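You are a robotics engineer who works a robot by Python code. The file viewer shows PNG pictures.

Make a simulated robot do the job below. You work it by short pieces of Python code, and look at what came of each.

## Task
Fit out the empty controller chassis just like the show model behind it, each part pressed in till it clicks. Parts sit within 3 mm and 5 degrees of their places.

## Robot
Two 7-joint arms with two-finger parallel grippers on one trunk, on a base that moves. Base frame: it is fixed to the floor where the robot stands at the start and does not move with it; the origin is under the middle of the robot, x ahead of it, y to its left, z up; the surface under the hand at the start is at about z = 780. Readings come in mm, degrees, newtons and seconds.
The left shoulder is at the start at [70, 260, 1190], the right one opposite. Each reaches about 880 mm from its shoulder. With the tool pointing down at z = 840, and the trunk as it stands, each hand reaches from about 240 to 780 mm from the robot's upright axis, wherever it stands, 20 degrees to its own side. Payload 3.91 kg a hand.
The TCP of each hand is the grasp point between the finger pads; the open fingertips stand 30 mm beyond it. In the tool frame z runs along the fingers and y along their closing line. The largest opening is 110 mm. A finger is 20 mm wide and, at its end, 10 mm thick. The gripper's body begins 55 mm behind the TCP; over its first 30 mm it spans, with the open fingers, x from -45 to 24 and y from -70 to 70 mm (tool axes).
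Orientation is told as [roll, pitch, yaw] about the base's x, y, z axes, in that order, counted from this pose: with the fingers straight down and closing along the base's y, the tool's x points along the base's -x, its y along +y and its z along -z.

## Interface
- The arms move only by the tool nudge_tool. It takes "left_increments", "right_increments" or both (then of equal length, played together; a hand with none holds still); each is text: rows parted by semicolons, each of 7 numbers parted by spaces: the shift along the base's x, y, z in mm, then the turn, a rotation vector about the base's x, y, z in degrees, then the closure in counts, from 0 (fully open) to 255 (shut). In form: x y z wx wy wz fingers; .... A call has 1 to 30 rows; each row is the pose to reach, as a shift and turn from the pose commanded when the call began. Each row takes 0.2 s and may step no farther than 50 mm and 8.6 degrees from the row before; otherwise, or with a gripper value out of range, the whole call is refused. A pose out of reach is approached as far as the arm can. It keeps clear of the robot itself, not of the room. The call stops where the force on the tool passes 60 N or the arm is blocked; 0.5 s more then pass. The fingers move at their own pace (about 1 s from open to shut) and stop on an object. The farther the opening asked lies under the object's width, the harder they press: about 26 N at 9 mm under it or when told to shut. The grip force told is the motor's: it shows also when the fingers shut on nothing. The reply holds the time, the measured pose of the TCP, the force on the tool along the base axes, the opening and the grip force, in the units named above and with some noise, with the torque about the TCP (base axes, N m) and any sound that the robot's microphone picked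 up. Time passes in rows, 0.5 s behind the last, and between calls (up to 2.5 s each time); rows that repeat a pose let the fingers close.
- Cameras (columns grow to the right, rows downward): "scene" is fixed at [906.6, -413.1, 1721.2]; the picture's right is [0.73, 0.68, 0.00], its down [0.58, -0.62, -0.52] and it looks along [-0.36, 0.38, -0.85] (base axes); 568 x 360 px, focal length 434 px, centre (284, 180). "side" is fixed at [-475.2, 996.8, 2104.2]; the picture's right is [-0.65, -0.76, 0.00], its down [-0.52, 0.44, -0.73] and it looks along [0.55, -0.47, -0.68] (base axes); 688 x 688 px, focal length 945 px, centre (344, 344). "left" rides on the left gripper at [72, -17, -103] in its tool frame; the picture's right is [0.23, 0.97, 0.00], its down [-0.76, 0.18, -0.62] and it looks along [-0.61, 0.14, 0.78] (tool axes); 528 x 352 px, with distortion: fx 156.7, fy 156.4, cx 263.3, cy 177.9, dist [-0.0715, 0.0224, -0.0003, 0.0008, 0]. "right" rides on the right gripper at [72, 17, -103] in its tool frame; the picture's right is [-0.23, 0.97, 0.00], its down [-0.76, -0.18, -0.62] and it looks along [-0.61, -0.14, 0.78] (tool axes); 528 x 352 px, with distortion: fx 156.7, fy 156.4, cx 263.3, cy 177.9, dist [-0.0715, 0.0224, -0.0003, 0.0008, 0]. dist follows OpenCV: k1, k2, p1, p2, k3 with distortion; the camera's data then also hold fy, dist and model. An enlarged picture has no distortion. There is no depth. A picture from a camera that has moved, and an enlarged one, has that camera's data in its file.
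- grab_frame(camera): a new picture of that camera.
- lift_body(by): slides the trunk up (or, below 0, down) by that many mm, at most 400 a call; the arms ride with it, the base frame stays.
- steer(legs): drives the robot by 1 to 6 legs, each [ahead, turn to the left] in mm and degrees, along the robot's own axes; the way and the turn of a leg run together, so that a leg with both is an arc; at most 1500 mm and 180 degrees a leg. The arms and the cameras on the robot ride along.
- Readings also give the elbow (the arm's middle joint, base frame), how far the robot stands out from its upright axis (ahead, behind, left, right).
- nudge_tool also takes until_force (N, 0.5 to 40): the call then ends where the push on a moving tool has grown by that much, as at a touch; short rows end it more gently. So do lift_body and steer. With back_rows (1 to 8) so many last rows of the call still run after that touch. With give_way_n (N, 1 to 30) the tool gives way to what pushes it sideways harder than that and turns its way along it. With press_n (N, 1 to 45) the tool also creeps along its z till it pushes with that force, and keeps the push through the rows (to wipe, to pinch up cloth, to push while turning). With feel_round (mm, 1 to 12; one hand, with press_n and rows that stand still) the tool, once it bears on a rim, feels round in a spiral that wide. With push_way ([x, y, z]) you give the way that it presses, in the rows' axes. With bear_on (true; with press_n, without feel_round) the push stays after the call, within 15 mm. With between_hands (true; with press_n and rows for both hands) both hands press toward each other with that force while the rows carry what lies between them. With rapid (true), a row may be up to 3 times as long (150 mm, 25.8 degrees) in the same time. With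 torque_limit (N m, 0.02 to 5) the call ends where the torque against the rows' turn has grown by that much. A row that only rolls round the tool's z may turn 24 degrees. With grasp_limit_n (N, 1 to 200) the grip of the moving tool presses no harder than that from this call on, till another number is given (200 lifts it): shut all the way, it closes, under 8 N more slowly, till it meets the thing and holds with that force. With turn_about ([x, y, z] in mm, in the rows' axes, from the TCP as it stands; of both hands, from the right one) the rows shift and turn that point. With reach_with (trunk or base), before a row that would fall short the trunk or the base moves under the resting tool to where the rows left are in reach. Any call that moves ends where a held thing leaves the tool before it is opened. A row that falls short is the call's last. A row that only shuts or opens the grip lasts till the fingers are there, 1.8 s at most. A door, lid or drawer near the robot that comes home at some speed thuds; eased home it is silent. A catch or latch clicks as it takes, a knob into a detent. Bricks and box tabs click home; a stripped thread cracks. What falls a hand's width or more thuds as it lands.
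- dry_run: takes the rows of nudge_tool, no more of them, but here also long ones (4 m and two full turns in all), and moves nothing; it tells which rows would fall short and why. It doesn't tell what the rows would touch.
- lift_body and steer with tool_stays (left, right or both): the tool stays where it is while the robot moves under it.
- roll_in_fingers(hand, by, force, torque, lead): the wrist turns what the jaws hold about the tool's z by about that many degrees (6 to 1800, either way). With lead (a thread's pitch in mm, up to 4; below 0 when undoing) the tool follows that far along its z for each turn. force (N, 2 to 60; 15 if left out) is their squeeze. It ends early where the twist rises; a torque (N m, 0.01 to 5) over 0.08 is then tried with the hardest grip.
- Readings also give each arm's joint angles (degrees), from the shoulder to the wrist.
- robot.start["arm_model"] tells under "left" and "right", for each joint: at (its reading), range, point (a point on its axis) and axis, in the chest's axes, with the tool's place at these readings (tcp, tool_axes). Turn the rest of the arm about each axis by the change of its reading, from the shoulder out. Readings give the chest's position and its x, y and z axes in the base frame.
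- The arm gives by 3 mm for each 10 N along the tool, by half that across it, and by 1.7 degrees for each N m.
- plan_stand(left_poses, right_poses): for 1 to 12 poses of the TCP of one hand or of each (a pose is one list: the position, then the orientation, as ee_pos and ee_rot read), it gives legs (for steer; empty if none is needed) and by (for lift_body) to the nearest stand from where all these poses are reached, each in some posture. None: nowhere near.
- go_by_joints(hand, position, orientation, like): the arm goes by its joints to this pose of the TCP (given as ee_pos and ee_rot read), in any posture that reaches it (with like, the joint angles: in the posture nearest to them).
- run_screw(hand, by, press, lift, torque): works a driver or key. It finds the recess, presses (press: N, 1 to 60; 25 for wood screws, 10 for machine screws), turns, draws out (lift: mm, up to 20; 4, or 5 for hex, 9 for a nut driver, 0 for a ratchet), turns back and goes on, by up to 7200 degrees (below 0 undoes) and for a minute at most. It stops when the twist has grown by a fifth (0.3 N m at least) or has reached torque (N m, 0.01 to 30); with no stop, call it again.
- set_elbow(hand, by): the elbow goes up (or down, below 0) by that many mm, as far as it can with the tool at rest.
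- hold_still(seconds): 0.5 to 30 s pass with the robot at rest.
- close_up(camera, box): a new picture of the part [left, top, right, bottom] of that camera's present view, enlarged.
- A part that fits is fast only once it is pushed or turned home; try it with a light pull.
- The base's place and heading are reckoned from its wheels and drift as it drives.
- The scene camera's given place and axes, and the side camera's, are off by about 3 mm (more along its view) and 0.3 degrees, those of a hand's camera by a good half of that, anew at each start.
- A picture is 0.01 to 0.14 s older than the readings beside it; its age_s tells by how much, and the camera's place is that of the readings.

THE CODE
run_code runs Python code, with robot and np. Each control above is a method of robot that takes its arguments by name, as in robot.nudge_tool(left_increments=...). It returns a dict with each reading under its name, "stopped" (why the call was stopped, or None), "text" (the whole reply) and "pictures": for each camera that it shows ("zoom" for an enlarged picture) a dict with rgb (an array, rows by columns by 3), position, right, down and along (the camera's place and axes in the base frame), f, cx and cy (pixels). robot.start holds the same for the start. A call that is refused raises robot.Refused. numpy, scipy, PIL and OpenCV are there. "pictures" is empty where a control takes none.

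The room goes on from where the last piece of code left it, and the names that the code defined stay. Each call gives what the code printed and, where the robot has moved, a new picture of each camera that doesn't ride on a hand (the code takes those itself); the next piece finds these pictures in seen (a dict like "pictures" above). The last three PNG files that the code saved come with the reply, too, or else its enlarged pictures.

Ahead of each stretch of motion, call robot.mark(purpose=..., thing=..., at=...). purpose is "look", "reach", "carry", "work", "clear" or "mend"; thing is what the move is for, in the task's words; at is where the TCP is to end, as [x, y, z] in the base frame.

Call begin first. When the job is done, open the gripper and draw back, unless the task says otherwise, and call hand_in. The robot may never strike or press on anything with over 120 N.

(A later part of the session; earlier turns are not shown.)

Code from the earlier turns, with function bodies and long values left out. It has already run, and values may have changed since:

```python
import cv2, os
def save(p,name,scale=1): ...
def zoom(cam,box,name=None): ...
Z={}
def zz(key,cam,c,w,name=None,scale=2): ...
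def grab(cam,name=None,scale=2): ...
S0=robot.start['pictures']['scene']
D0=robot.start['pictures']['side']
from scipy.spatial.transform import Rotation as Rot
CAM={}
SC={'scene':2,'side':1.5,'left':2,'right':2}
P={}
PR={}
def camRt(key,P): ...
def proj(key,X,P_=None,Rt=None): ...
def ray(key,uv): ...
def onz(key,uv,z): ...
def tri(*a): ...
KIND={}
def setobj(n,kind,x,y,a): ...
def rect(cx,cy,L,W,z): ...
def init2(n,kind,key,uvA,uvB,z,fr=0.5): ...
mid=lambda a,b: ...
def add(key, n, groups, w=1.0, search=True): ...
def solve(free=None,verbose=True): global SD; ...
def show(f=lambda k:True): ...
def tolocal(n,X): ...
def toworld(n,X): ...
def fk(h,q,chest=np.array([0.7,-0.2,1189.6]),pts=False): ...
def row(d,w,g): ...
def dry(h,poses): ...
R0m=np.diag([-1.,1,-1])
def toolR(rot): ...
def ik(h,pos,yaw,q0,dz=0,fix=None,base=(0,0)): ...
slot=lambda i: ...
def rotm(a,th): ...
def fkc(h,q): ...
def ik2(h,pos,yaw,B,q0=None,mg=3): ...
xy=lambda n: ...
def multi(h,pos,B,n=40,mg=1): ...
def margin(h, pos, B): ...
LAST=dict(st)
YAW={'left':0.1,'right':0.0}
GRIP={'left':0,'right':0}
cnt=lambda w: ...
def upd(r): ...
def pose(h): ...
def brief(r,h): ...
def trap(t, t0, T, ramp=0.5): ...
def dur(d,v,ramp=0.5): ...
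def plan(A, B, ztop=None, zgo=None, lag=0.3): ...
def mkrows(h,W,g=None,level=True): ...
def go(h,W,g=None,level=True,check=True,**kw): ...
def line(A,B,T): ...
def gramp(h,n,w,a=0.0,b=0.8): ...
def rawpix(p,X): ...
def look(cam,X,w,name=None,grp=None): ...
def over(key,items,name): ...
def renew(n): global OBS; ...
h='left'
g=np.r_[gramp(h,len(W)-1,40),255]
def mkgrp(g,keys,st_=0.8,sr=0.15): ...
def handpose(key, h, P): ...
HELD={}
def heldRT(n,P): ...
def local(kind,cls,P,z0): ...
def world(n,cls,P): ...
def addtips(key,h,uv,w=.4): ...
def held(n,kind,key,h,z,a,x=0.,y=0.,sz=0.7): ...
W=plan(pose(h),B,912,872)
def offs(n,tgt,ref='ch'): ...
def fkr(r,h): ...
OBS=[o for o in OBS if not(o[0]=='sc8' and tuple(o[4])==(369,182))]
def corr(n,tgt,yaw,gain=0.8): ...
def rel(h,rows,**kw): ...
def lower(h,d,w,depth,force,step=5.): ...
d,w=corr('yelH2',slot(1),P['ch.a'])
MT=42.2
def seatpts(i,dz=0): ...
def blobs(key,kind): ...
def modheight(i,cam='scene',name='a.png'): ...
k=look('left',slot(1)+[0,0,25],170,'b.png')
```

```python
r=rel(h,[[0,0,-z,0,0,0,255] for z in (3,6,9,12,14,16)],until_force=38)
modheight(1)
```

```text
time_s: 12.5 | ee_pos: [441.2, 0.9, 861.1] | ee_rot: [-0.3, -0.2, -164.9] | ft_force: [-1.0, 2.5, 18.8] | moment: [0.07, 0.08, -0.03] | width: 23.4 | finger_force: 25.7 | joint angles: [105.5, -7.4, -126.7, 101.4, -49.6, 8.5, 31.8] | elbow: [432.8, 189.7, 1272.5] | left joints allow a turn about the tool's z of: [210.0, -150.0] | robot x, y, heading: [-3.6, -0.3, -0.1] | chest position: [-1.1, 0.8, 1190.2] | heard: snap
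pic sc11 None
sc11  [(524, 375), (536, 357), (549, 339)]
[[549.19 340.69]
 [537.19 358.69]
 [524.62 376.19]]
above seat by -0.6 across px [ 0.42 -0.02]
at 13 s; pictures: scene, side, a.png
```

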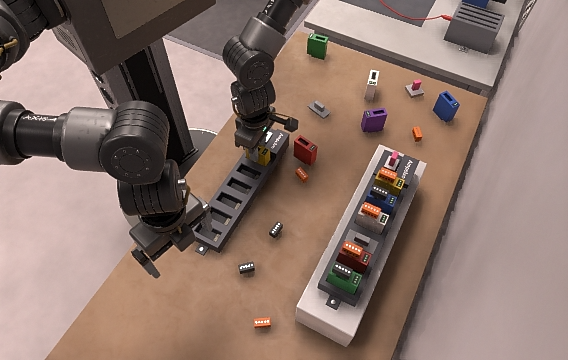

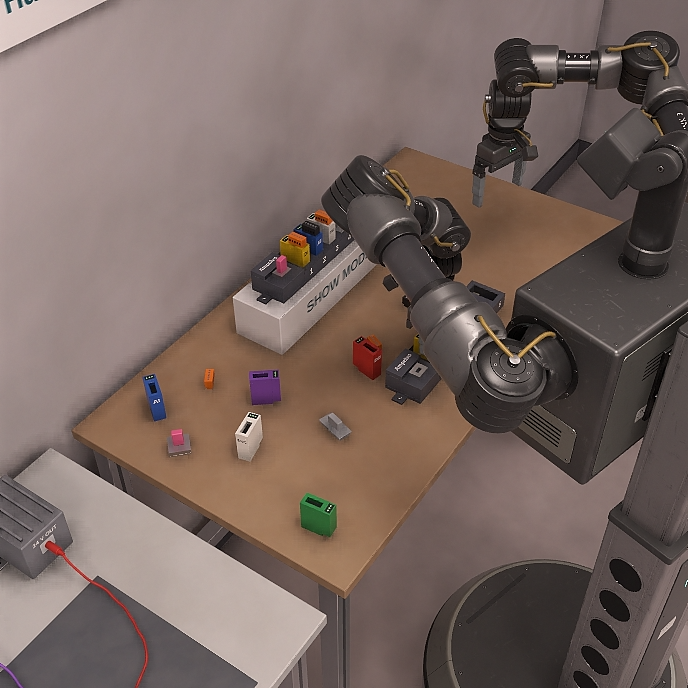

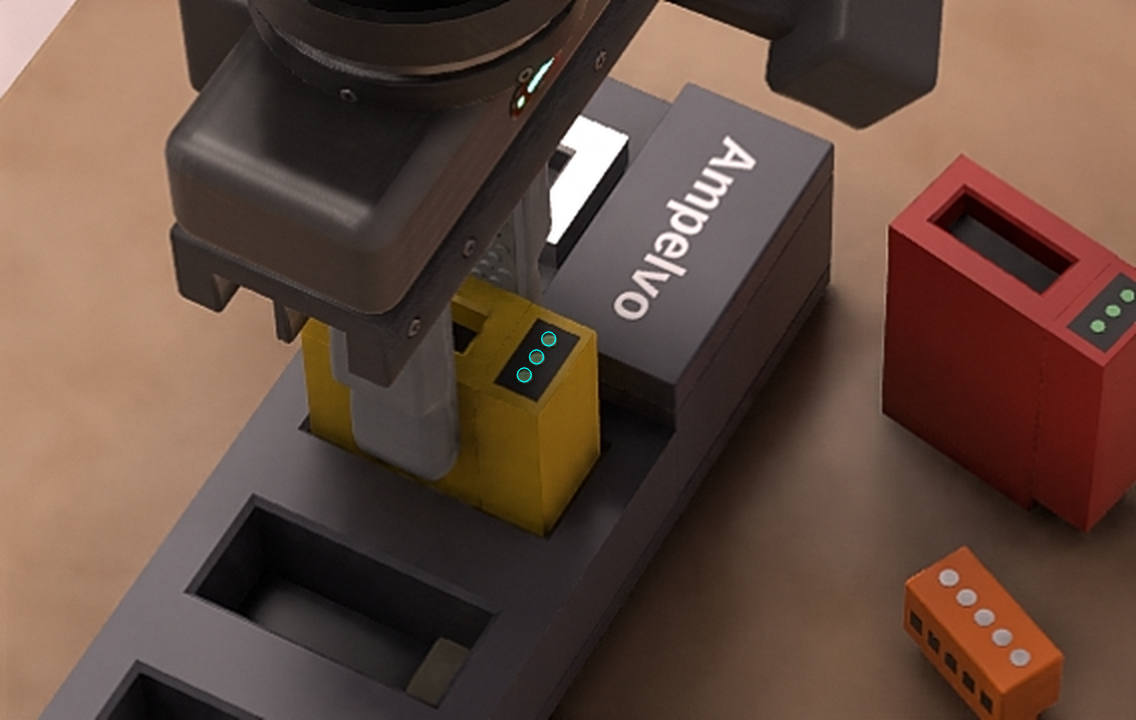

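```python
MT=41.8
PLACED={}
def obstacles(skip=()):
    O=[];a=P['ch.a']
    def cb(n,x,y,L,Wd,z): O.append((n,toworld('ch',(x,y,0))[:2],a,L,Wd,z))
    cb('chassis',0,35,80,348,P['chz']);cb('head',0,174,80,72,P['chz']+16.5)
    for n in ('yel','blu','whi','red','gre','pur','O1','O2','O3','B1','B2','bla','don'):
        if n in skip: continue
        L,Wd,Hh={'mod':(56,24,67.5),'plug':(34,16,26),'blank':(62,30,10),'dong':(19,10.5,43)}[KIND[n]]
        z0=P.get(n+'.z',P['zt']);O.append((n,np.array(xy(n)),P[n+'.a'],L,Wd,z0+Hh))
        if n=='bla': O.append((n,np.array(xy(n)),P[n+'.a'],28,11,z0+30))
    O.append(('holder',np.array([587.4,491]),61,40,40,791))
    O.append(('plinth',np.array([770,5]),15.3,125,420,880));O.append(('model',np.array([770,5]),15.3,80,350,975))
    return O
def clear(h,W,wid,part=None,skip=()):
    W=np.r_[[pose(h)],W];wid=np.broadcast_to(wid,(len(W)-1,));wid=np.r_[wid[0],wid];res={}
    for u in np.arange(0,len(W)-1+1e-6,0.25):
        p=np.array([np.interp(u,np.arange(len(W)),W[:,j]) for j in range(4)]);w_=np.interp(u,np.arange(len(W)),wid)/2
        X=[(x,s*(w_+y),z) for x in(-10,0,10) for s in(1,-1) for y,z in((0,-30),(10.5,-30),(15,-5))]
        X+=[(x,y,55) for x in(-24,10,45) for y in np.linspace(-70,70,8)]+[(-90,y,80) for y in(-35,0,35)]
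        if part: X+=[(x*part[0]/2,y*part[1]/2,-part[2]) for x in(-1,-.5,0,.5,1) for y in(-1,-.5,0,.5,1)]
        X=np.array(X)@Rot.from_euler('z',p[3],degrees=True).as_matrix().T+p[:3]
        for n,c,a,L,Wd,zt in obstacles(skip):
            q=(X-[*c,0])@Rot.from_euler('z',a,degrees=True).as_matrix()
            D=np.c_[abs(q[:,0])-L/2,abs(q[:,1])-Wd/2,q[:,2]-zt];dd=(np.linalg.norm(np.maximum(D,0),axis=1)+np.minimum(D.max(1),0)).min()
            if dd<res.get(n,(1e9,))[0]: res[n]=(round(float(dd),1),float(u))
    print('rows',len(W)-1,'clearances',{n:v for n,v in res.items() if v[0]<25});return min(v[0] for v in res.values())
def pull(h,F=7):
    f=LAST[h+'_ft_force'];up=0.3*(f[2]+F)
    return rel(h,[[0,0,up*0.6,0,0,0,255],[0,0,up,0,0,0,255]])
def seated(n,i):
    renew(n);setobj(n,KIND[n],*slot(i)[:2],P['ch.a']);P[n+'.z']=P['chz']+MT-P['mH'];PR[n+'.z']=(P[n+'.z'],0.7);PLACED[n]=i
def release(h,w):
    f=LAST[h+'_ft_force'];return rel(h,[[0,0,0,0,0,0,cnt(w)]])
r=pull(h);modheight(1)
assert r['left_ft_force'][2]<-3
seated('yel',1)
robot.mark(purpose='clear',thing='yellow module',at=[*slot(1)[:2],895])
release(h,33)
W=plan(pose(h),(*xy('O1'),850,P['O1.a']-180),898,888)
g=gramp(h,len(W),30,0.5,0.9)
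assert clear(h,W,110*(1-g/255))>2
robot.mark(purpose='reach',thing='orange plug',at=[*xy('O1'),820])
r=go(h,W,g)
k=look('left',(*xy('O1'),805),120);over(k,[('O1','scr')],'b.png')
```

```text
time_s: 13.2 | ee_pos: [441.2, 0.9, 861.2] | ee_rot: [-0.3, -0.2, -164.9] | ft_force: [-1.2, 1.3, -2.1] | moment: [0.04, -0.02, 0.05] | width: 23.4 | finger_force: 26.5 | joint angles: [105.7, -7.3, -126.4, 101.8, -49.8, 8.4, 32.0] | elbow: [433.5, 186.7, 1272.6] | left joints allow a turn about the tool's z of: [210.0, -150.0] | robot x, y, heading: [-3.6, -0.3, -0.1] | chest position: [0.1, -1.6, 1191.1]
pic sc12 None
sc12  [(524, 375), (537, 357), (549, 339)]
[[548.82 339.73]
 [536.74 357.84]
 [524.77 375.97]]
above seat by -0.37 across px [ 0.18 -0.01]
Traceback (most recent call last):
  File "code32", line 37, in <module>
    assert r['left_ft_force'][2]<-3
           ^^^^^^^^^^^^^^^^^^^^^^^^
AssertionError
at 13 s; pictures: scene, side, a.png
```

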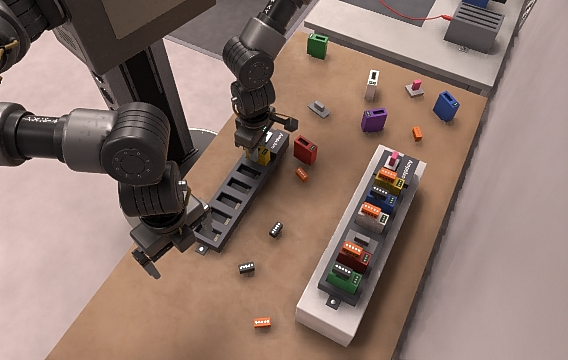

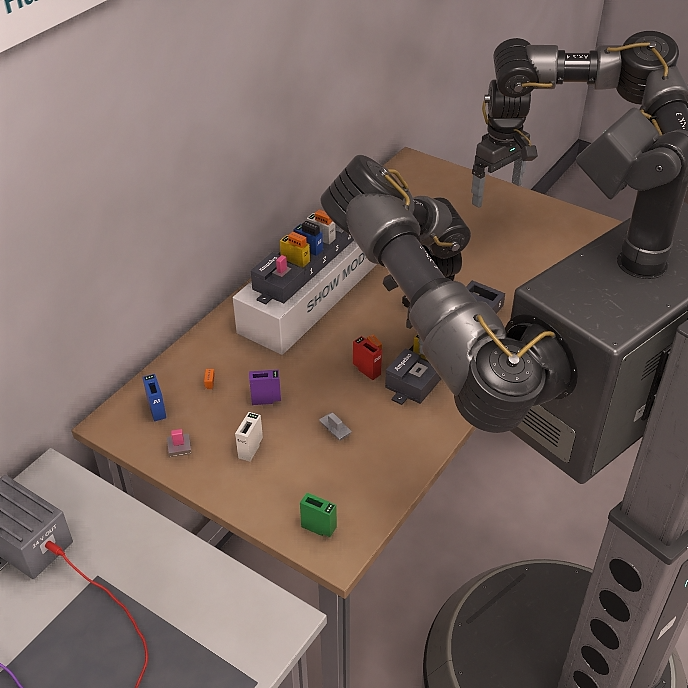

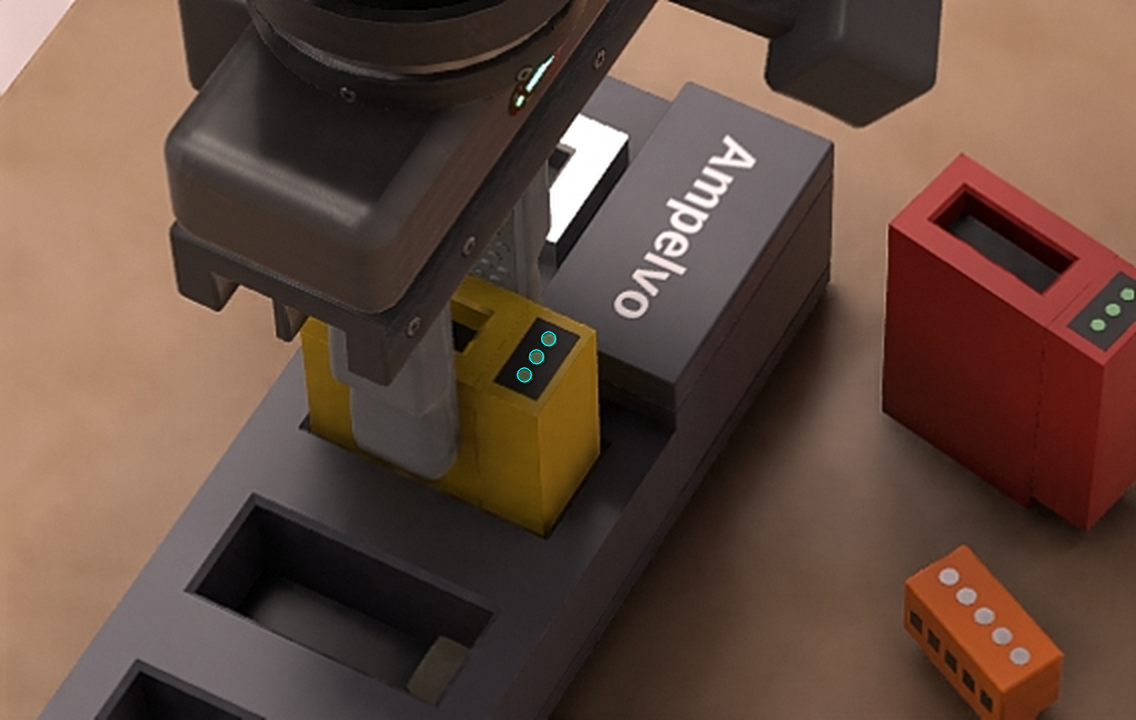

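```python
def pull(h,F=7):
    f=LAST[h+'_ft_force'];up=0.37*(f[2]+F)
    return rel(h,[[0,0,up*0.6,0,0,0,255],[0,0,up,0,0,0,255]])
r=rel(h,[[0,0,2,0,0,0,255]]);modheight(1)
assert r['left_ft_force'][2]<-3
seated('yel',1)
robot.mark(purpose='clear',thing='yellow module',at=[*slot(1)[:2],895])
release(h,33)
W=plan(pose(h),(*xy('O1'),850,P['O1.a']-180),898,888)
g=gramp(h,len(W),30,0.5,0.9)
assert clear(h,W,110*(1-g/255))>2
robot.mark(purpose='reach',thing='orange plug',at=[*xy('O1'),820])
r=go(h,W,g)
k=look('left',(*xy('O1'),805),120);over(k,[('O1','scr')],'b.png')
```

```text
time_s: 13.5 | ee_pos: [441.3, 0.9, 861.2] | ee_rot: [-0.3, -0.3, -164.9] | ft_force: [0.3, 0.5, -7.8] | moment: [0.0, -0.03, 0.04] | width: 23.4 | finger_force: 26.5 | joint angles: [105.7, -7.3, -126.4, 101.8, -49.7, 8.4, 32.0] | elbow: [433.5, 186.7, 1272.6] | left joints allow a turn about the tool's z of: [210.0, -150.0] | robot x, y, heading: [-3.6, -0.3, -0.1] | chest position: [0.5, -1.6, 1191.3]
pic sc13 None
sc13  [(524, 375), (537, 357), (549, 339)]
[[549.18 339.61]
 [538.03 357.63]
 [524.69 375.81]]
above seat by -0.33 across px [ 0.7  -0.04]
time_s: 14.9 | ee_pos: [440.8, 0.4, 862.4] | ee_rot: [-0.3, -0.5, -164.9] | ft_force: [0.4, 0.2, -0.1] | mean force: [-0.38, 0.5, -0.46] | moment: [0.01, 0.0, -0.01] | width: 33.6 | finger_force: 0.0 | joint angles: [105.6, -7.3, -126.4, 101.5, -49.8, 8.6, 31.8] | elbow: [434.9, 188.0, 1274.1] | left joints allow a turn about the tool's z of: [210.0, -150.0] | robot x, y, heading: [-3.6, -0.3, -0.1] | chest position: [0.1, -1.6, 1191.5]
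rows 10 clearances {'chassis': (19.5, 0.0), 'head': (3.0, 0.0), 'yel': (3.5, 0.0), 'red': (9.3, 10.0), 'O1': (16.0, 10.0)}
time_s: 17.4 | ee_pos: [547.9, 47.9, 850.8] | ee_rot: [-0.4, -0.2, 169.4] | ft_force: [0.2, 0.2, 0.5] | moment: [0.03, 0.01, 0.0] | width: 30.4 | finger_force: 0.1 | joint angles: [100.4, -1.7, -127.8, 81.5, -53.7, 15.6, -16.0] | elbow: [445.2, 225.3, 1239.7] | left joints allow a turn about the tool's z of: [160.0, -200.0] | robot x, y, heading: [-3.6, -0.3, -0.1] | chest position: [-0.9, -0.5, 1192.2]
pic le14 None
le14 ('O1', 'scr') [(515, 455), (527, 414), (538, 370), (551, 325), (564, 277)]
at 17 s; pictures: scene, side, a.png, b.png
```

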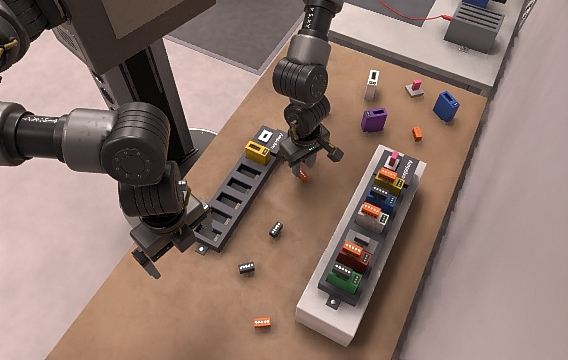

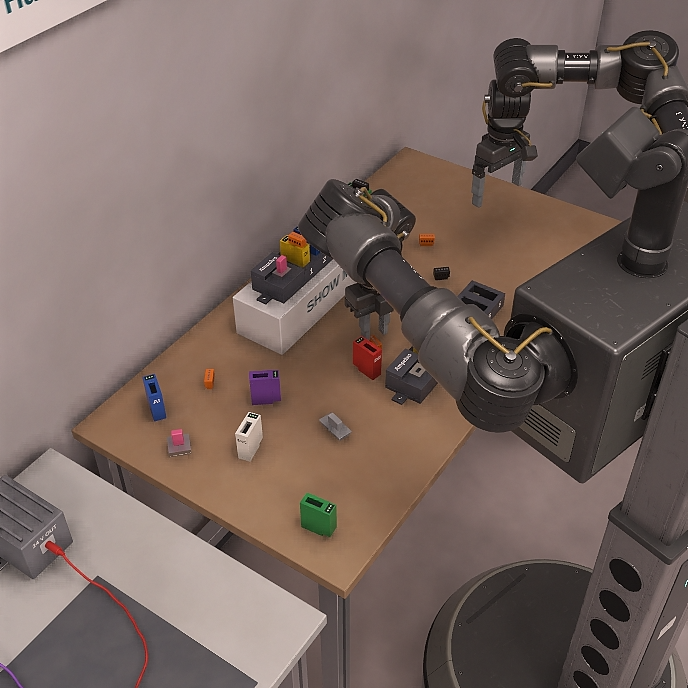

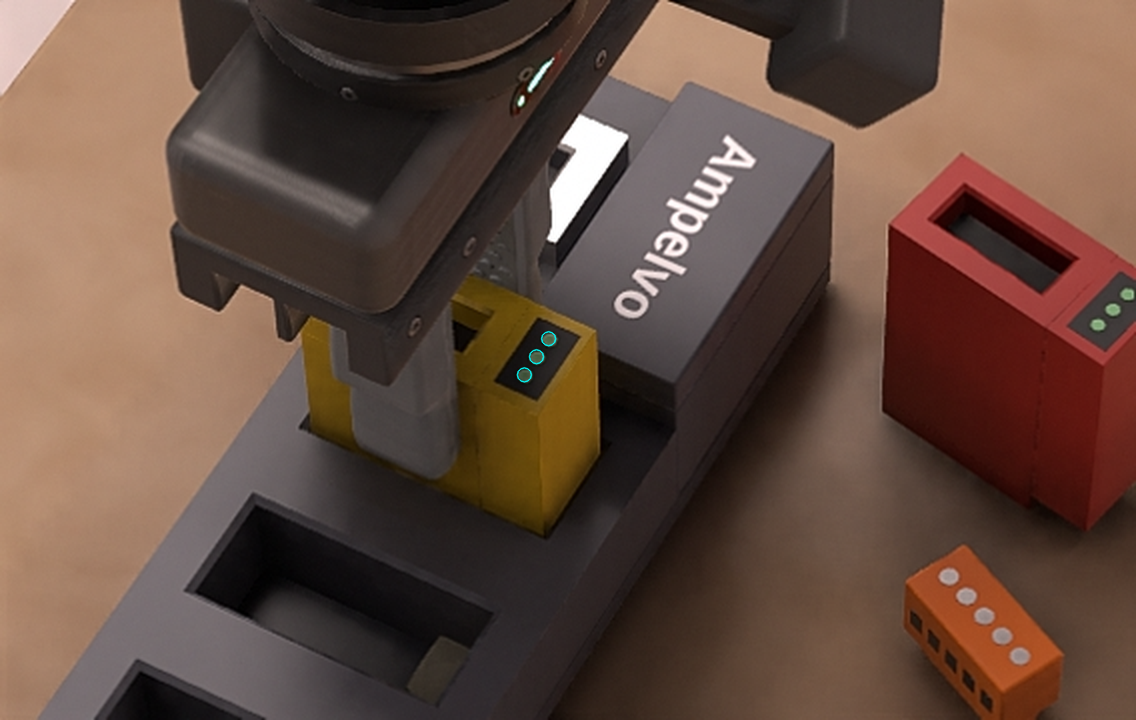

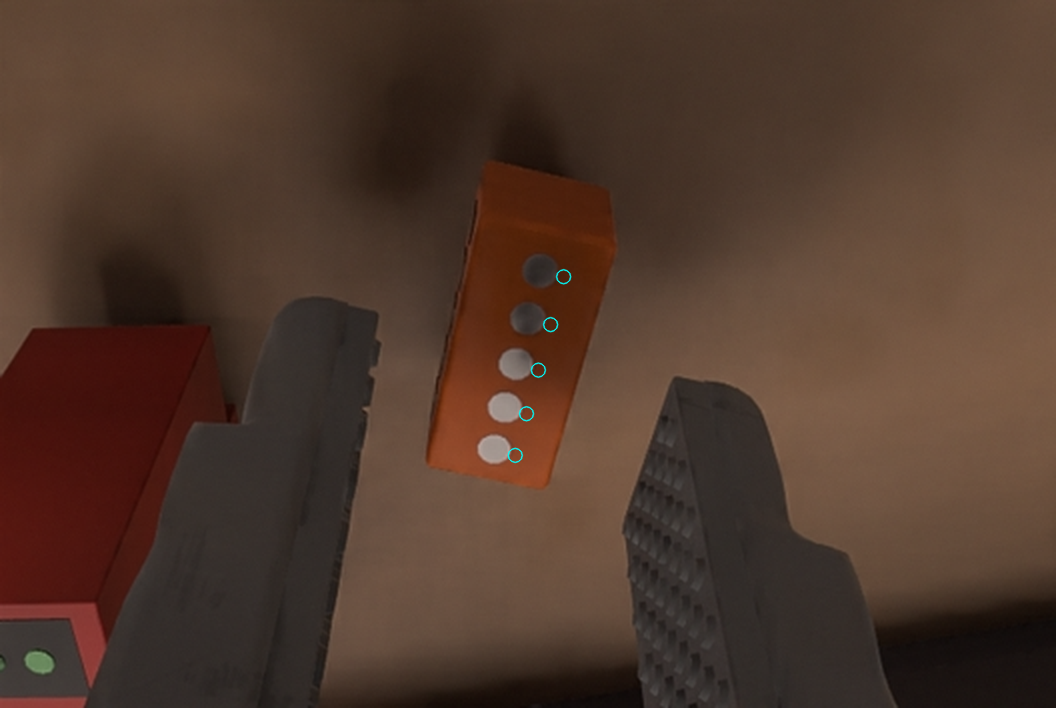

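```python
MOUNT={}
for hh,k_ in(('left','lf1'),('right','rf1')):
    T,R,w_=Z[k_]['hands'][hh];p=Z[k_];Rc=np.array([p['right'],p['down'],p['along']]).T;u,_,vt=np.linalg.svd(Rc)
    MOUNT[hh]=(R.T@u@vt,R.T@(p['position']-T))
def rv(d):
    a=np.radians(d);n=np.linalg.norm(a)
    return np.eye(3) if n<1e-15 else rotm(a/n,n)
def handpose(key,h,P):
    T,R,w=Z[key]['hands'][h];g=Z[key].get('grp')
    if g:
        e=np.array([P[f'{g}_{i}'] for i in range(6)]);T=T+e[:3];R=rv(e[3:])@R
    return T,R,w
FIX={}
for c,p in(('scene',S0),('side',D0)):
    u,_,vt=np.linalg.svd(np.array([p['right'],p['down'],p['along']]).T);FIX[c]=(u@vt,np.array(p['position']))
def camRt(key,P):
    c=CAM[key]
    if c in FIX: R,t=FIX[c]
    else:
        T,Rh,_=handpose(key,c,P);R=Rh@MOUNT[c][0];t=T+Rh@MOUNT[c][1]
    d=np.array([P[f'{c}{i}'] for i in range(6)])
    return R@rv(d[3:]),t+R@d[:3]
for c in('left','right'):
    for i in range(6): PR[f'{c}{i}']=(0,3 if i<3 else .25)
mkgrp('g4',['le14'])
add('le14','O1',dict(scr=[(494,449),(505,407.5),(516,364),(527.5,318),(540,270.5)]),1)
addtips('le14','left',[(379,312),(674,376),(623,530)],.3)
solve()
show(lambda k:k[:4] in('left','righ','yelH') or k[0] in 'fn' or k[:2] in('ch','zt','gL','gR','g1','g2','g3','g4','O1'))
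T,R,w_=Z['le14']['hands']['left'];print(R.T@(Z['le14']['position']-T), 'mount',MOUNT['left'][1]+MOUNT['left'][0]@[P[f'left{i}'] for i in range(3)])
```

```text
rms 0.515986967538752 [(('le6', 'ch', 'slot'), np.float64(3.4))]
left0=-1.60±0.29; left1=-2.06±0.41; left2=2.52±0.46; left3=0.03±0.10; left4=0.11±0.10; left5=-0.04±0.08; right0=-4.63±0.46; right1=-0.78±0.54; right2=1.58±0.56; right3=0.01±0.15; right4=-0.08±0.14; right5=0.01±0.10; zt=779.51±0.62; chz=812.79±0.62; O1.x=548.29±0.38; O1.y=47.22±0.38; O1.a=-10.61±0.32; ch.x=471.37±0.37; ch.y=-110.30±0.39; ch.a=15.32±0.07; fw=9.81±0.09; fg=0.90±0.15; fz=30.39±0.56; nH=6.38±0.36; gL0_0=-0.12±0.51; gL0_1=-0.12±0.50; gL0_2=0.76±0.44; gL0_3=-0.05±0.09; gL0_4=0.01±0.10; gL0_5=-0.13±0.08; gR0_0=0.10±0.53; gR0_1=0.08±0.55; gR0_2=0.04±0.53; gR0_3=-0.01±0.12; gR0_4=-0.01±0.13; gR0_5=-0.03±0.11; g1_0=-0.05±0.43; g1_1=-0.04±0.42; g1_2=-0.28±0.45; g1_3=-0.01±0.12; g1_4=-0.14±0.13; g1_5=-0.01±0.09; g2_0=-0.24±0.49; g2_1=-0.97±0.45; g2_2=0.21±0.59; g2_3=-0.04±0.15; g2_4=-0.12±0.15; g2_5=0.05±0.13; yelH.x=0.62±0.34; yelH.y=0.36±0.25; yelH.z=73.76±0.51; yelH.a=180.09±0.20; yelH.rx=-0.36±0.20; yelH.ry=-0.10±0.20; g3_0=-0.53±0.42; g3_1=1.19±0.40; g3_2=-0.15±0.45; g3_3=0.04±0.12; g3_4=-0.06±0.11; g3_5=0.06±0.10; yelH2.x=0.67±0.28; yelH2.y=0.38±0.19; yelH2.z=73.85±0.49; yelH2.a=180.09±0.17; yelH2.rx=-0.48±0.16; yelH2.ry=-0.24±0.15; g4_0=0.74±0.52; g4_1=-0.19±0.41; g4_2=-0.28±0.67; g4_3=-0.00±0.15; g4_4=-0.02±0.15; g4_5=-0.01±0.15
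[  73.61  -18.63 -102.63] mount [  72.21  -16.24 -100.95]
at 17 s; pictures: none, as the robot has not moved
```

```python
def sock(n): return toworld(n,(P['sx'],0,P[n+'.z']+P['mH']))
def nearyaw(a,ref,m=180): return ref+(a-ref+m/2)%m-m/2
def grasp(h,n,z,key=None,wexp=None,dyaw=0,T=0.8):
    g=Z[key]['grp'] if key else None
    e=np.array([P[f'{g}_{i}'] for i in range(6)]) if g else np.zeros(6)
    G=np.array([*xy(n),z,nearyaw(P[n+'.a']+dyaw,YAW[h])])-e[[0,1,2,5]]
    W=line(pose(h),G,T);W=np.r_[W,[G]]
    r=go(h,W,np.r_[np.full(len(W)-1,GRIP[h]),255])
    if wexp: assert abs(r[h+'_width']-wexp)<2.5 and not r['stopped']
    return r
def carry(h,n,thing,B,ztop,zgo,part,zend,minc=3):
    W=plan(pose(h),B,ztop,zgo)
    assert clear(h,W,LAST[h+'_width'],part,skip=(n,))>minc
    robot.mark(purpose='carry',thing=thing,at=[B[0],B[1],zend])
    return go(h,W)
r=grasp(h,'O1',819.5,'le14',15.5);zin=r['left_ee_pos'][2]-P['zt']
s=sock('yel')
r=carry(h,'O1','orange plug',(*s[:2],s[2]+zin+5.5,P['ch.a']-180),s[2]+zin+14,885,(34,16,zin),s[2]+zin-7)
k=look('left',s,125);over(k,[('yel','top'),('yel','leds'),('ch','boss')],'a.png')
k2=look('scene',s,94);over(k2,[('yel','top'),('yel','sock')],'b.png')
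```

```text
time_s: 18.8 | ee_pos: [548.8, 47.0, 820.7] | ee_rot: [0.0, 0.2, 169.3] | ft_force: [0.3, -0.1, 0.1] | moment: [-0.02, 0.0, -0.04] | width: 14.7 | finger_force: 26.3 | joint angles: [95.5, -1.4, -126.1, 78.6, -55.1, 12.0, -18.7] | elbow: [447.8, 225.4, 1210.5] | left joints allow a turn about the tool's z of: [160.0, -200.0] | robot x, y, heading: [-3.6, -0.3, -0.1] | chest position: [-0.9, -0.5, 1191.8]
rows 11 clearances {'yel': (5.4, 11.0), 'red': (16.8, 0.0)}
time_s: 21.5 | ee_pos: [431.9, -0.7, 902.1] | ee_rot: [0.4, 0.0, -164.9] | ft_force: [-0.4, -0.3, -0.3] | moment: [0.0, 0.02, -0.01] | width: 14.7 | finger_force: 25.6 | joint angles: [101.9, -1.8, -111.3, 104.5, -65.8, 6.0, 30.5] | elbow: [443.9, 216.6, 1259.3] | left joints allow a turn about the tool's z of: [210.0, -140.0] | robot x, y, heading: [-3.6, -0.3, -0.1] | chest position: [-0.9, -0.6, 1192.2]
pic le15 None
le15 ('yel', 'top') [(492, 27), (704, 79), (405, 466), (578, 499)]
le15 ('yel', 'leds') [(627, 128), (584, 118), (540, 108)]
le15 ('ch', 'boss') [(220, 139), (207, 306)]
pic sc16 None
sc16 ('yel', 'top') [(720, 379), (663, 464), (481, 274), (422, 357)]
sc16 ('yel', 'sock') [(618, 361), (589, 404), (489, 304), (459, 347)]
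at 22 s; pictures: scene, side, a.png, b.png
```

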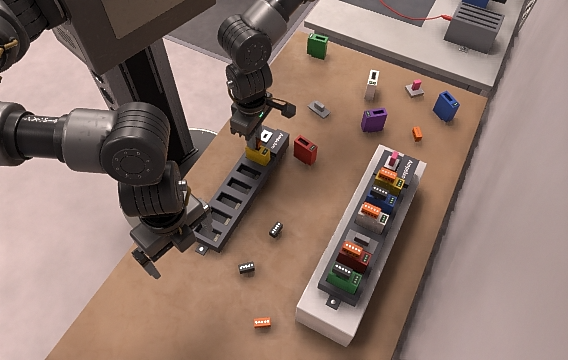

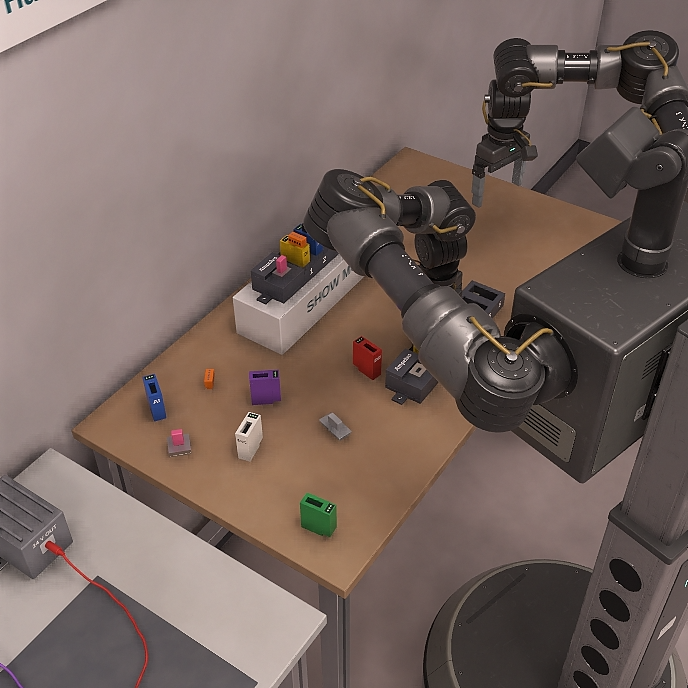

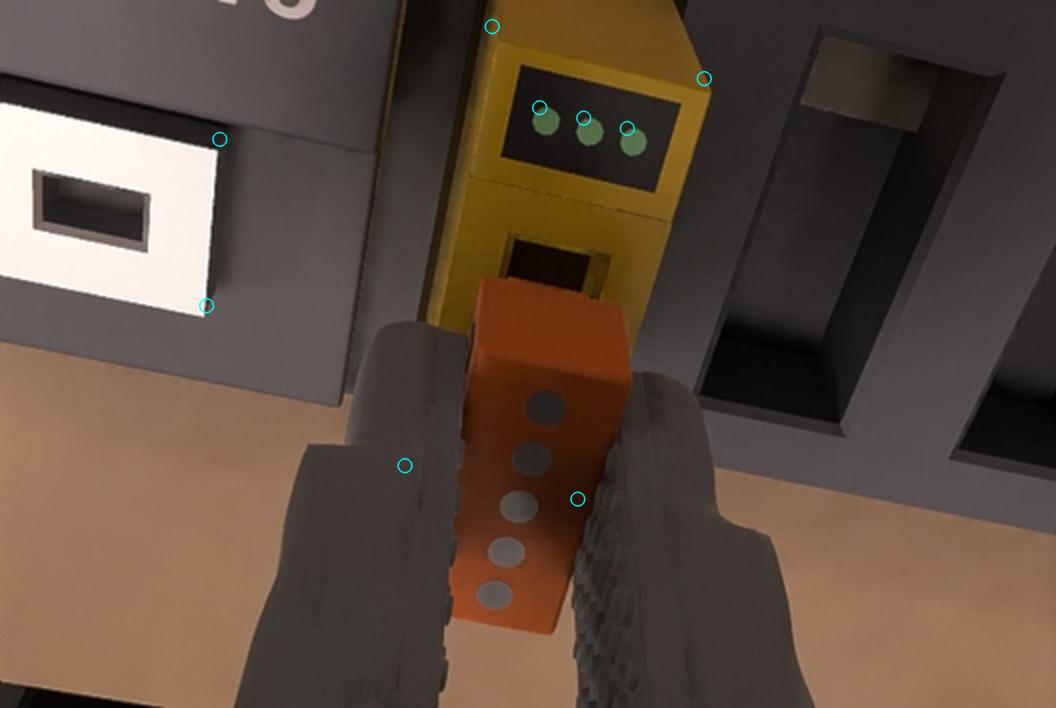

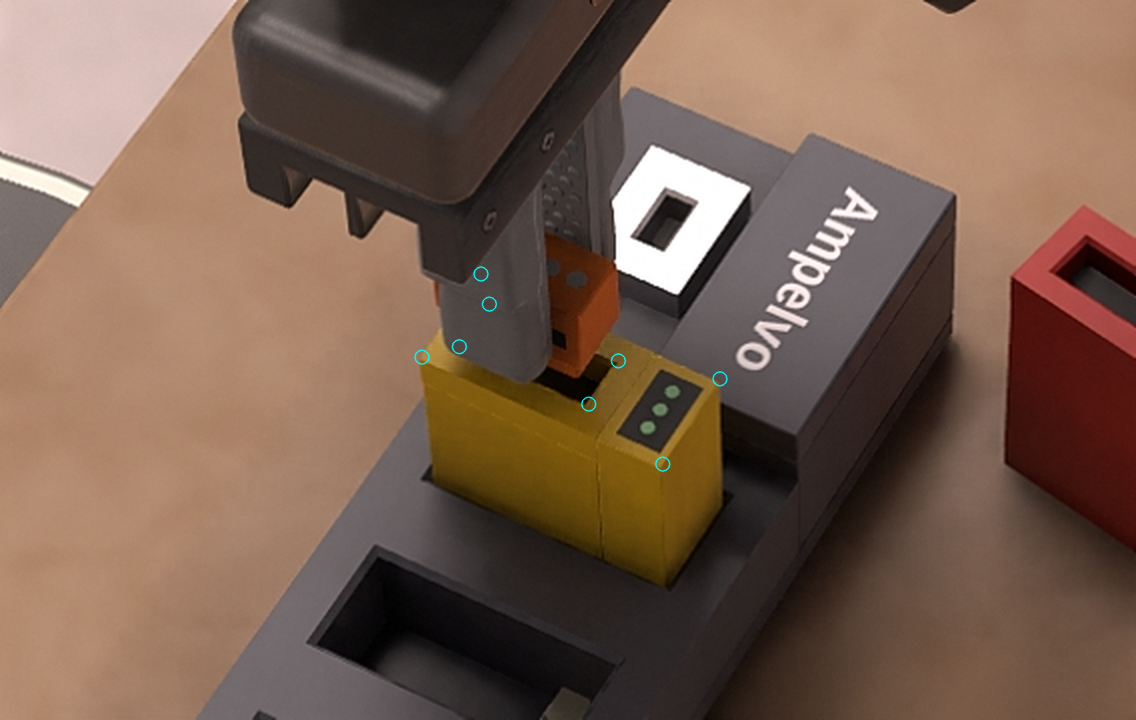

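```python
def local_solve(*pre):
    solve(lambda k:any(k.startswith(p) for p in pre));show(lambda k:any(k.startswith(p) for p in pre))
mkgrp('g5',['le15'])
add('le15','yel',dict(leds=[(545.5,121),(589.5,131.5),(633,142)],top=[(497,40),(711,91)],sock=[(510,233),(611,255)]),1,False)
add('le15','ch',dict(boss=[(218,151),(204,317)],usb=[(32,169),(150,194),(147,253),(34,229)]),1,False)
add('le15','ch',dict(slot=[(820,27),(1004,74),(845,437),(694,406),(949,458)]),.6,False)
add('sc16','yel',dict(leds=[(672.5,391),(660.5,409.5),(648,428)]),1,False)
held('O1H','plug','le15','left',zin,180)
add('le15','O1H',dict(scr=[(545.5,408),(532,459),(519,506.5),(506.5,552),(495,595)]),1)
add('sc16','O1H',dict(scr=[(577,279)]),1,False)
local_solve('g5_','O1H.','yel.')
offs('O1H',sock('yel'),'yel');d,w=corr('O1H',sock('yel'),P['yel.a'],0.5)
```

```text
rms 0.5542968387650512 [(('le6', 'ch', 'slot'), np.float64(3.4))]
yel.x=441.48±0.14; yel.y=0.71±0.14; yel.a=15.48±0.27; yel.z=787.31±0.28; g5_0=0.89±0.19; g5_1=0.37±0.18; g5_2=-1.38±0.24; g5_3=-0.02±0.12; g5_4=-0.07±0.11; g5_5=-0.03±0.07; O1H.x=-0.91±0.29; O1H.y=-0.09±0.19; O1H.z=40.65±0.33; O1H.a=180.07±0.34; O1H.rx=-0.01±0.39; O1H.ry=0.02±0.40
bottom [432.01  -0.77 860.07] euler [-0.44 -0.04 15.14] ref yaw 15.48 need shift [ 2.28 -0.51 -5.32]
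corr [ 2.33 -0.66 -5.32] [0.21 0.08 0.34]
at 22 s; pictures: none, as the robot has not moved
```

```python
z0=pose(h)[2];robot.mark(purpose='work',thing='orange plug',at=[*sock('yel')[:2],z0+d[2]-7])
r=lower(h,d,w,3,10,3)
print('depth',z0+d[2]-pose(h)[2])
def plugpts(n,dz=0): return np.array([toworld(n,(P['sx']+i*P['pp'],0,P[n+'.z']+P['mH']+18.6+dz)) for i in range(-2,3)])
k2=look('scene',s,94);over(k2,[plugpts('yel')],'b.png')
k=look('left',s,125,'a.png')
```

```text
time_s: 22.9 | ee_pos: [435.4, -1.0, 892.8] | ee_rot: [-0.3, 0.3, -164.4] | ft_force: [-1.9, 0.6, -0.2] | moment: [-0.02, 0.05, -0.01] | width: 14.7 | finger_force: 25.7 | joint angles: [101.0, -2.7, -112.1, 103.0, -66.0, 5.8, 30.3] | elbow: [443.3, 212.9, 1251.5] | left joints allow a turn about the tool's z of: [210.0, -140.0] | robot x, y, heading: [-3.6, -0.3, -0.1] | chest position: [-0.7, -0.6, 1192.2]
depth 3.9757822631504496
pic sc17 None
sc17  [(481, 279), (507, 291), (533, 302), (559, 313), (586, 325)]
pic le18 a.png
at 23 s; pictures: scene, side, b.png, a.png
```

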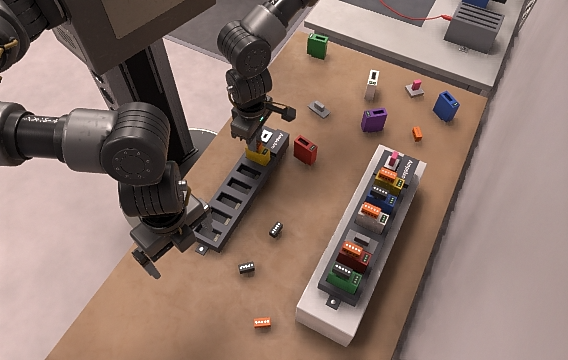

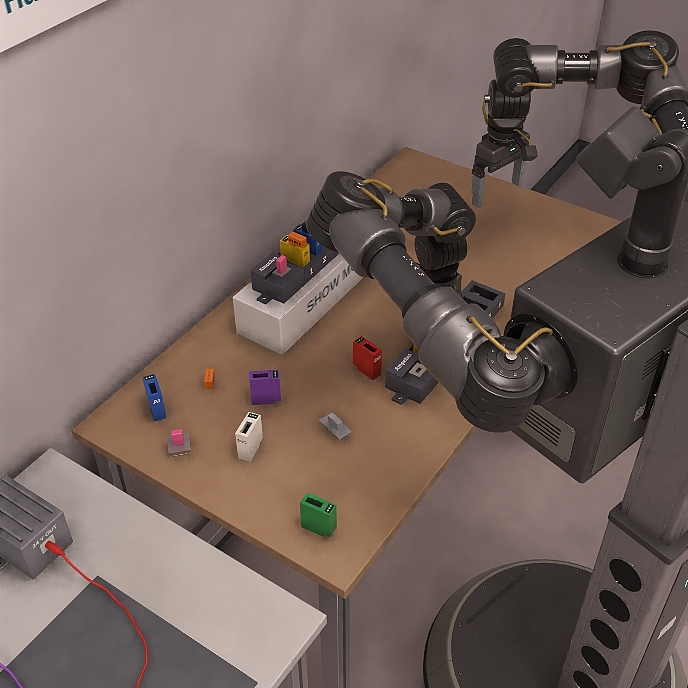

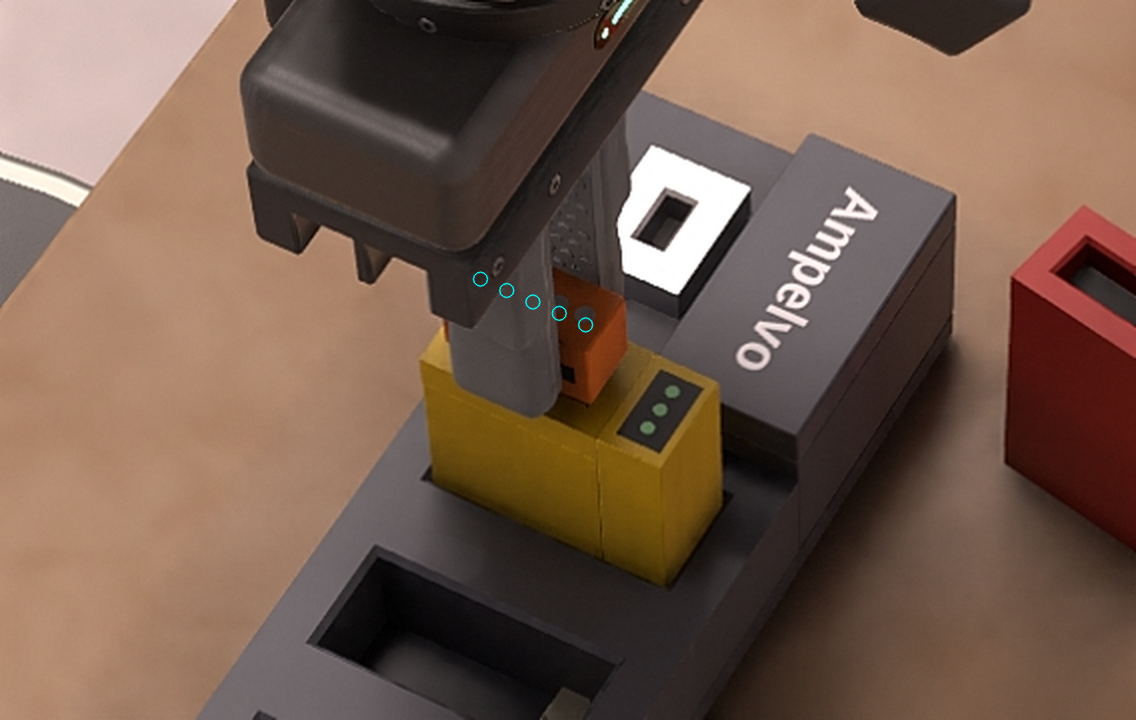

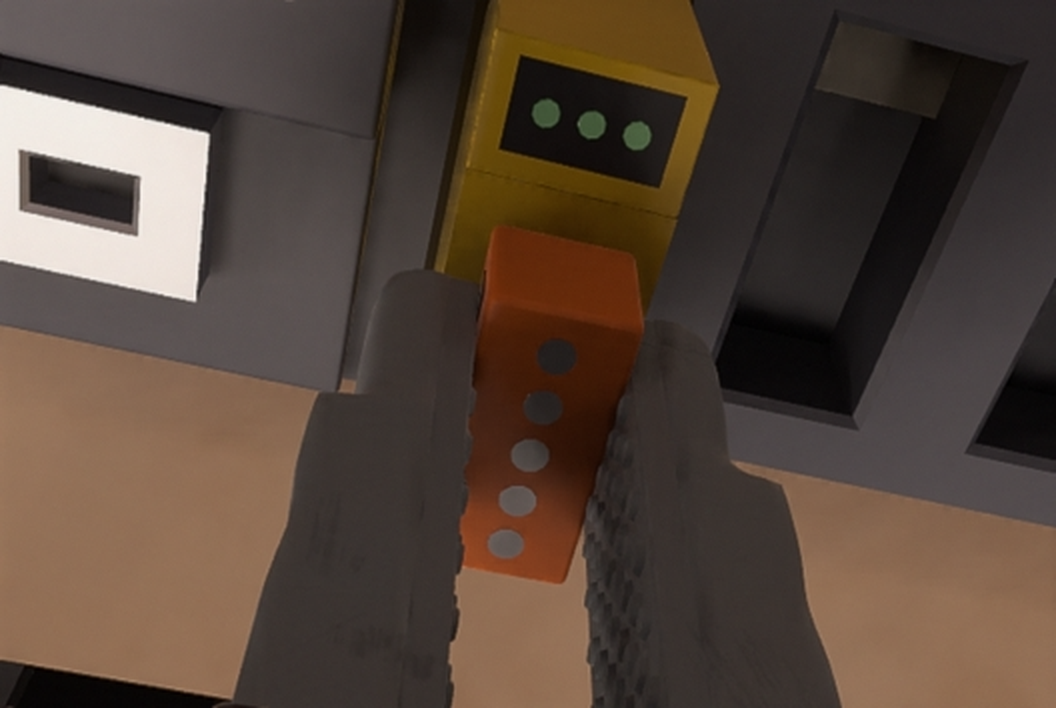

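```python
def press(h,dist,F=32,step=3.):
    n=int(np.ceil(dist/step));f=np.array(LAST[h+'_ft_force'][:2]);o=np.clip(np.where(abs(f)>1.5,f*0.15,0),-1,1)
    return rel(h,[[*o,-z,0,0,0,255] for z in np.linspace(0,dist,n+1)[1:]],until_force=F)
r=press(h,10)
k2=look('scene',s,94);over(k2,[plugpts('yel')],'b.png')
```

```text
time_s: 23.9 | ee_pos: [434.9, -0.6, 888.6] | ee_rot: [-0.3, 0.1, -164.3] | ft_force: [-1.0, 1.0, 12.8] | moment: [0.04, 0.08, -0.01] | width: 14.7 | finger_force: 26.3 | joint angles: [100.4, -2.7, -112.4, 102.7, -65.8, 5.3, 30.0] | elbow: [446.4, 212.7, 1245.7] | left joints allow a turn about the tool's z of: [210.0, -140.0] | robot x, y, heading: [-3.6, -0.3, -0.1] | chest position: [-1.5, -0.6, 1191.4] | heard: snap
pic sc19 None
sc19  [(481, 279), (507, 291), (533, 302), (559, 313), (586, 325)]
at 24 s; pictures: scene, side, b.png
```

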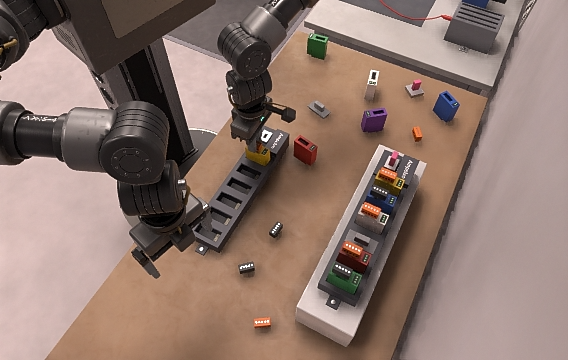

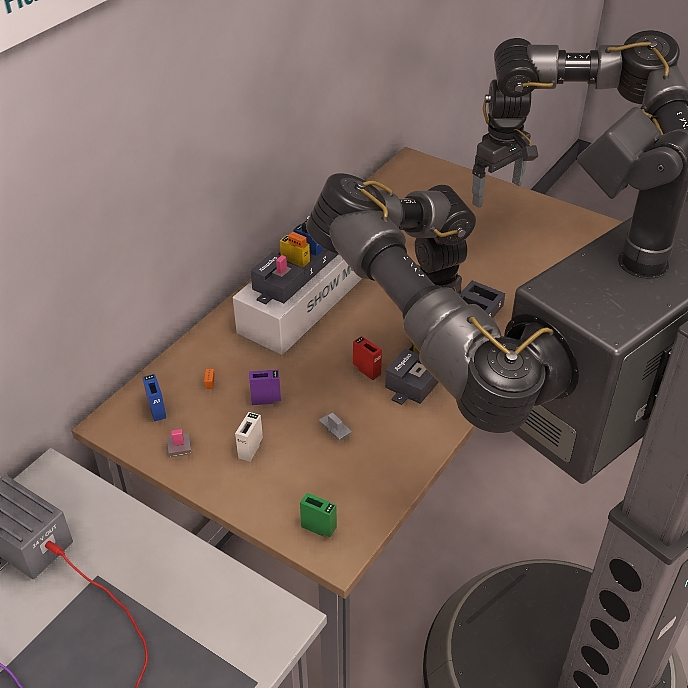

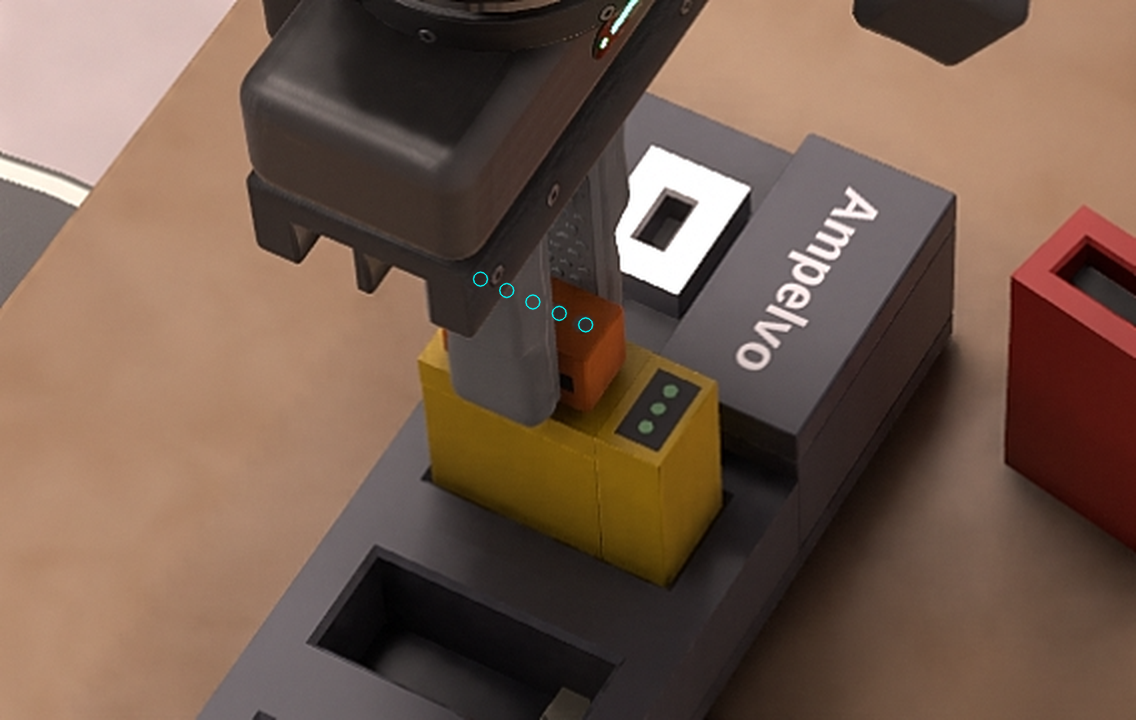

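```python
def plugged(n,m):
    renew(n);setobj(n,'plug',*sock(m)[:2],P[m+'.a']);P[n+'.z']=sock(m)[2]-7;PR[n+'.z']=(P[n+'.z'],1);PLACED[n]=m
def check_pull(h,F):
    z=pose(h)[2];r=pull(h,F);print('rose by',pose(h)[2]-z)
    assert r[h+'_ft_force'][2]<-1.5 and pose(h)[2]-z<1.6 and 'heard' not in r
def reach(h,thing,B,ztop,zgo,w,zend,a=0.5):
    W=plan(pose(h),B,ztop,zgo);g=gramp(h,len(W),w,a,0.9)
    assert clear(h,W,110*(1-g/255))>0.5
    robot.mark(purpose='reach',thing=thing,at=[B[0],B[1],zend])
    return go(h,W,g)
check_pull(h,5)
plugged('O1','yel')
robot.mark(purpose='clear',thing='orange plug',at=[*sock('yel')[:2],915])
release(h,25)
r=reach(h,'white module',(*xy('whi'),892,P['whi.a']-180),918,908,42,852)
k=look('left',(*xy('whi'),847),130);over(k,[('whi','top'),('whi','leds')],'a.png')
k2=look('scene',s,94);over(k2,[plugpts('yel')],'b.png')
```

```text
time_s: 24.6 | ee_pos: [434.9, -0.3, 888.6] | ee_rot: [-0.2, 0.0, -164.3] | ft_force: [-0.6, -1.6, -1.9] | moment: [-0.1, -0.01, 0.03] | width: 14.7 | finger_force: 25.8 | joint angles: [100.5, -2.4, -112.2, 103.2, -65.8, 5.2, 30.2] | elbow: [443.5, 215.0, 1248.2] | left joints allow a turn about the tool's z of: [210.0, -140.0] | robot x, y, heading: [-3.6, -0.3, -0.1] | chest position: [0.8, 0.3, 1190.2]
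rose by 0.0
time_s: 25.1 | ee_pos: [436.3, 0.3, 888.7] | ee_rot: [0.0, 0.1, -164.4] | ft_force: [0.0, -0.4, 0.1] | mean force: [-0.56, -1.46, -1.29] | moment: [0.01, 0.0, -0.05] | width: 25.2 | finger_force: 0.1 | joint angles: [100.5, -2.3, -112.2, 103.0, -65.8, 5.3, 30.0] | elbow: [441.3, 214.0, 1250.7] | left joints allow a turn about the tool's z of: [210.0, -140.0] | robot x, y, heading: [-3.6, -0.3, -0.1] | chest position: [-0.2, -0.3, 1191.6]
rows 16 clearances {'yel': (3.9, 0.0), 'whi': (17.5, 16.0), 'O1': (3.5, 1.75)}
time_s: 28.7 | ee_pos: [499.2, 393.6, 893.9] | ee_rot: [-0.1, -0.2, 118.3] | ft_force: [-0.1, 0.1, -0.1] | moment: [-0.02, -0.03, 0.01] | width: 40.6 | finger_force: 0.0 | joint angles: [108.3, 48.6, -127.4, 103.5, -64.7, 6.2, -99.4] | elbow: [334.2, 529.0, 1255.0] | left joints allow a turn about the tool's z of: [70.0, -270.0] | robot x, y, heading: [-3.6, -0.3, -0.1] | chest position: [0.8, 0.4, 1188.7]
pic le20 None
le20 ('whi', 'top') [(470, 136), (666, 183), (393, 527), (554, 557)]
le20 ('whi', 'leds') [(595, 227), (555, 218), (514, 208)]
pic sc21 None
sc21  [(481, 279), (507, 291), (533, 302), (559, 313), (586, 325)]
at 29 s; pictures: scene, side, a.png, b.png
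```

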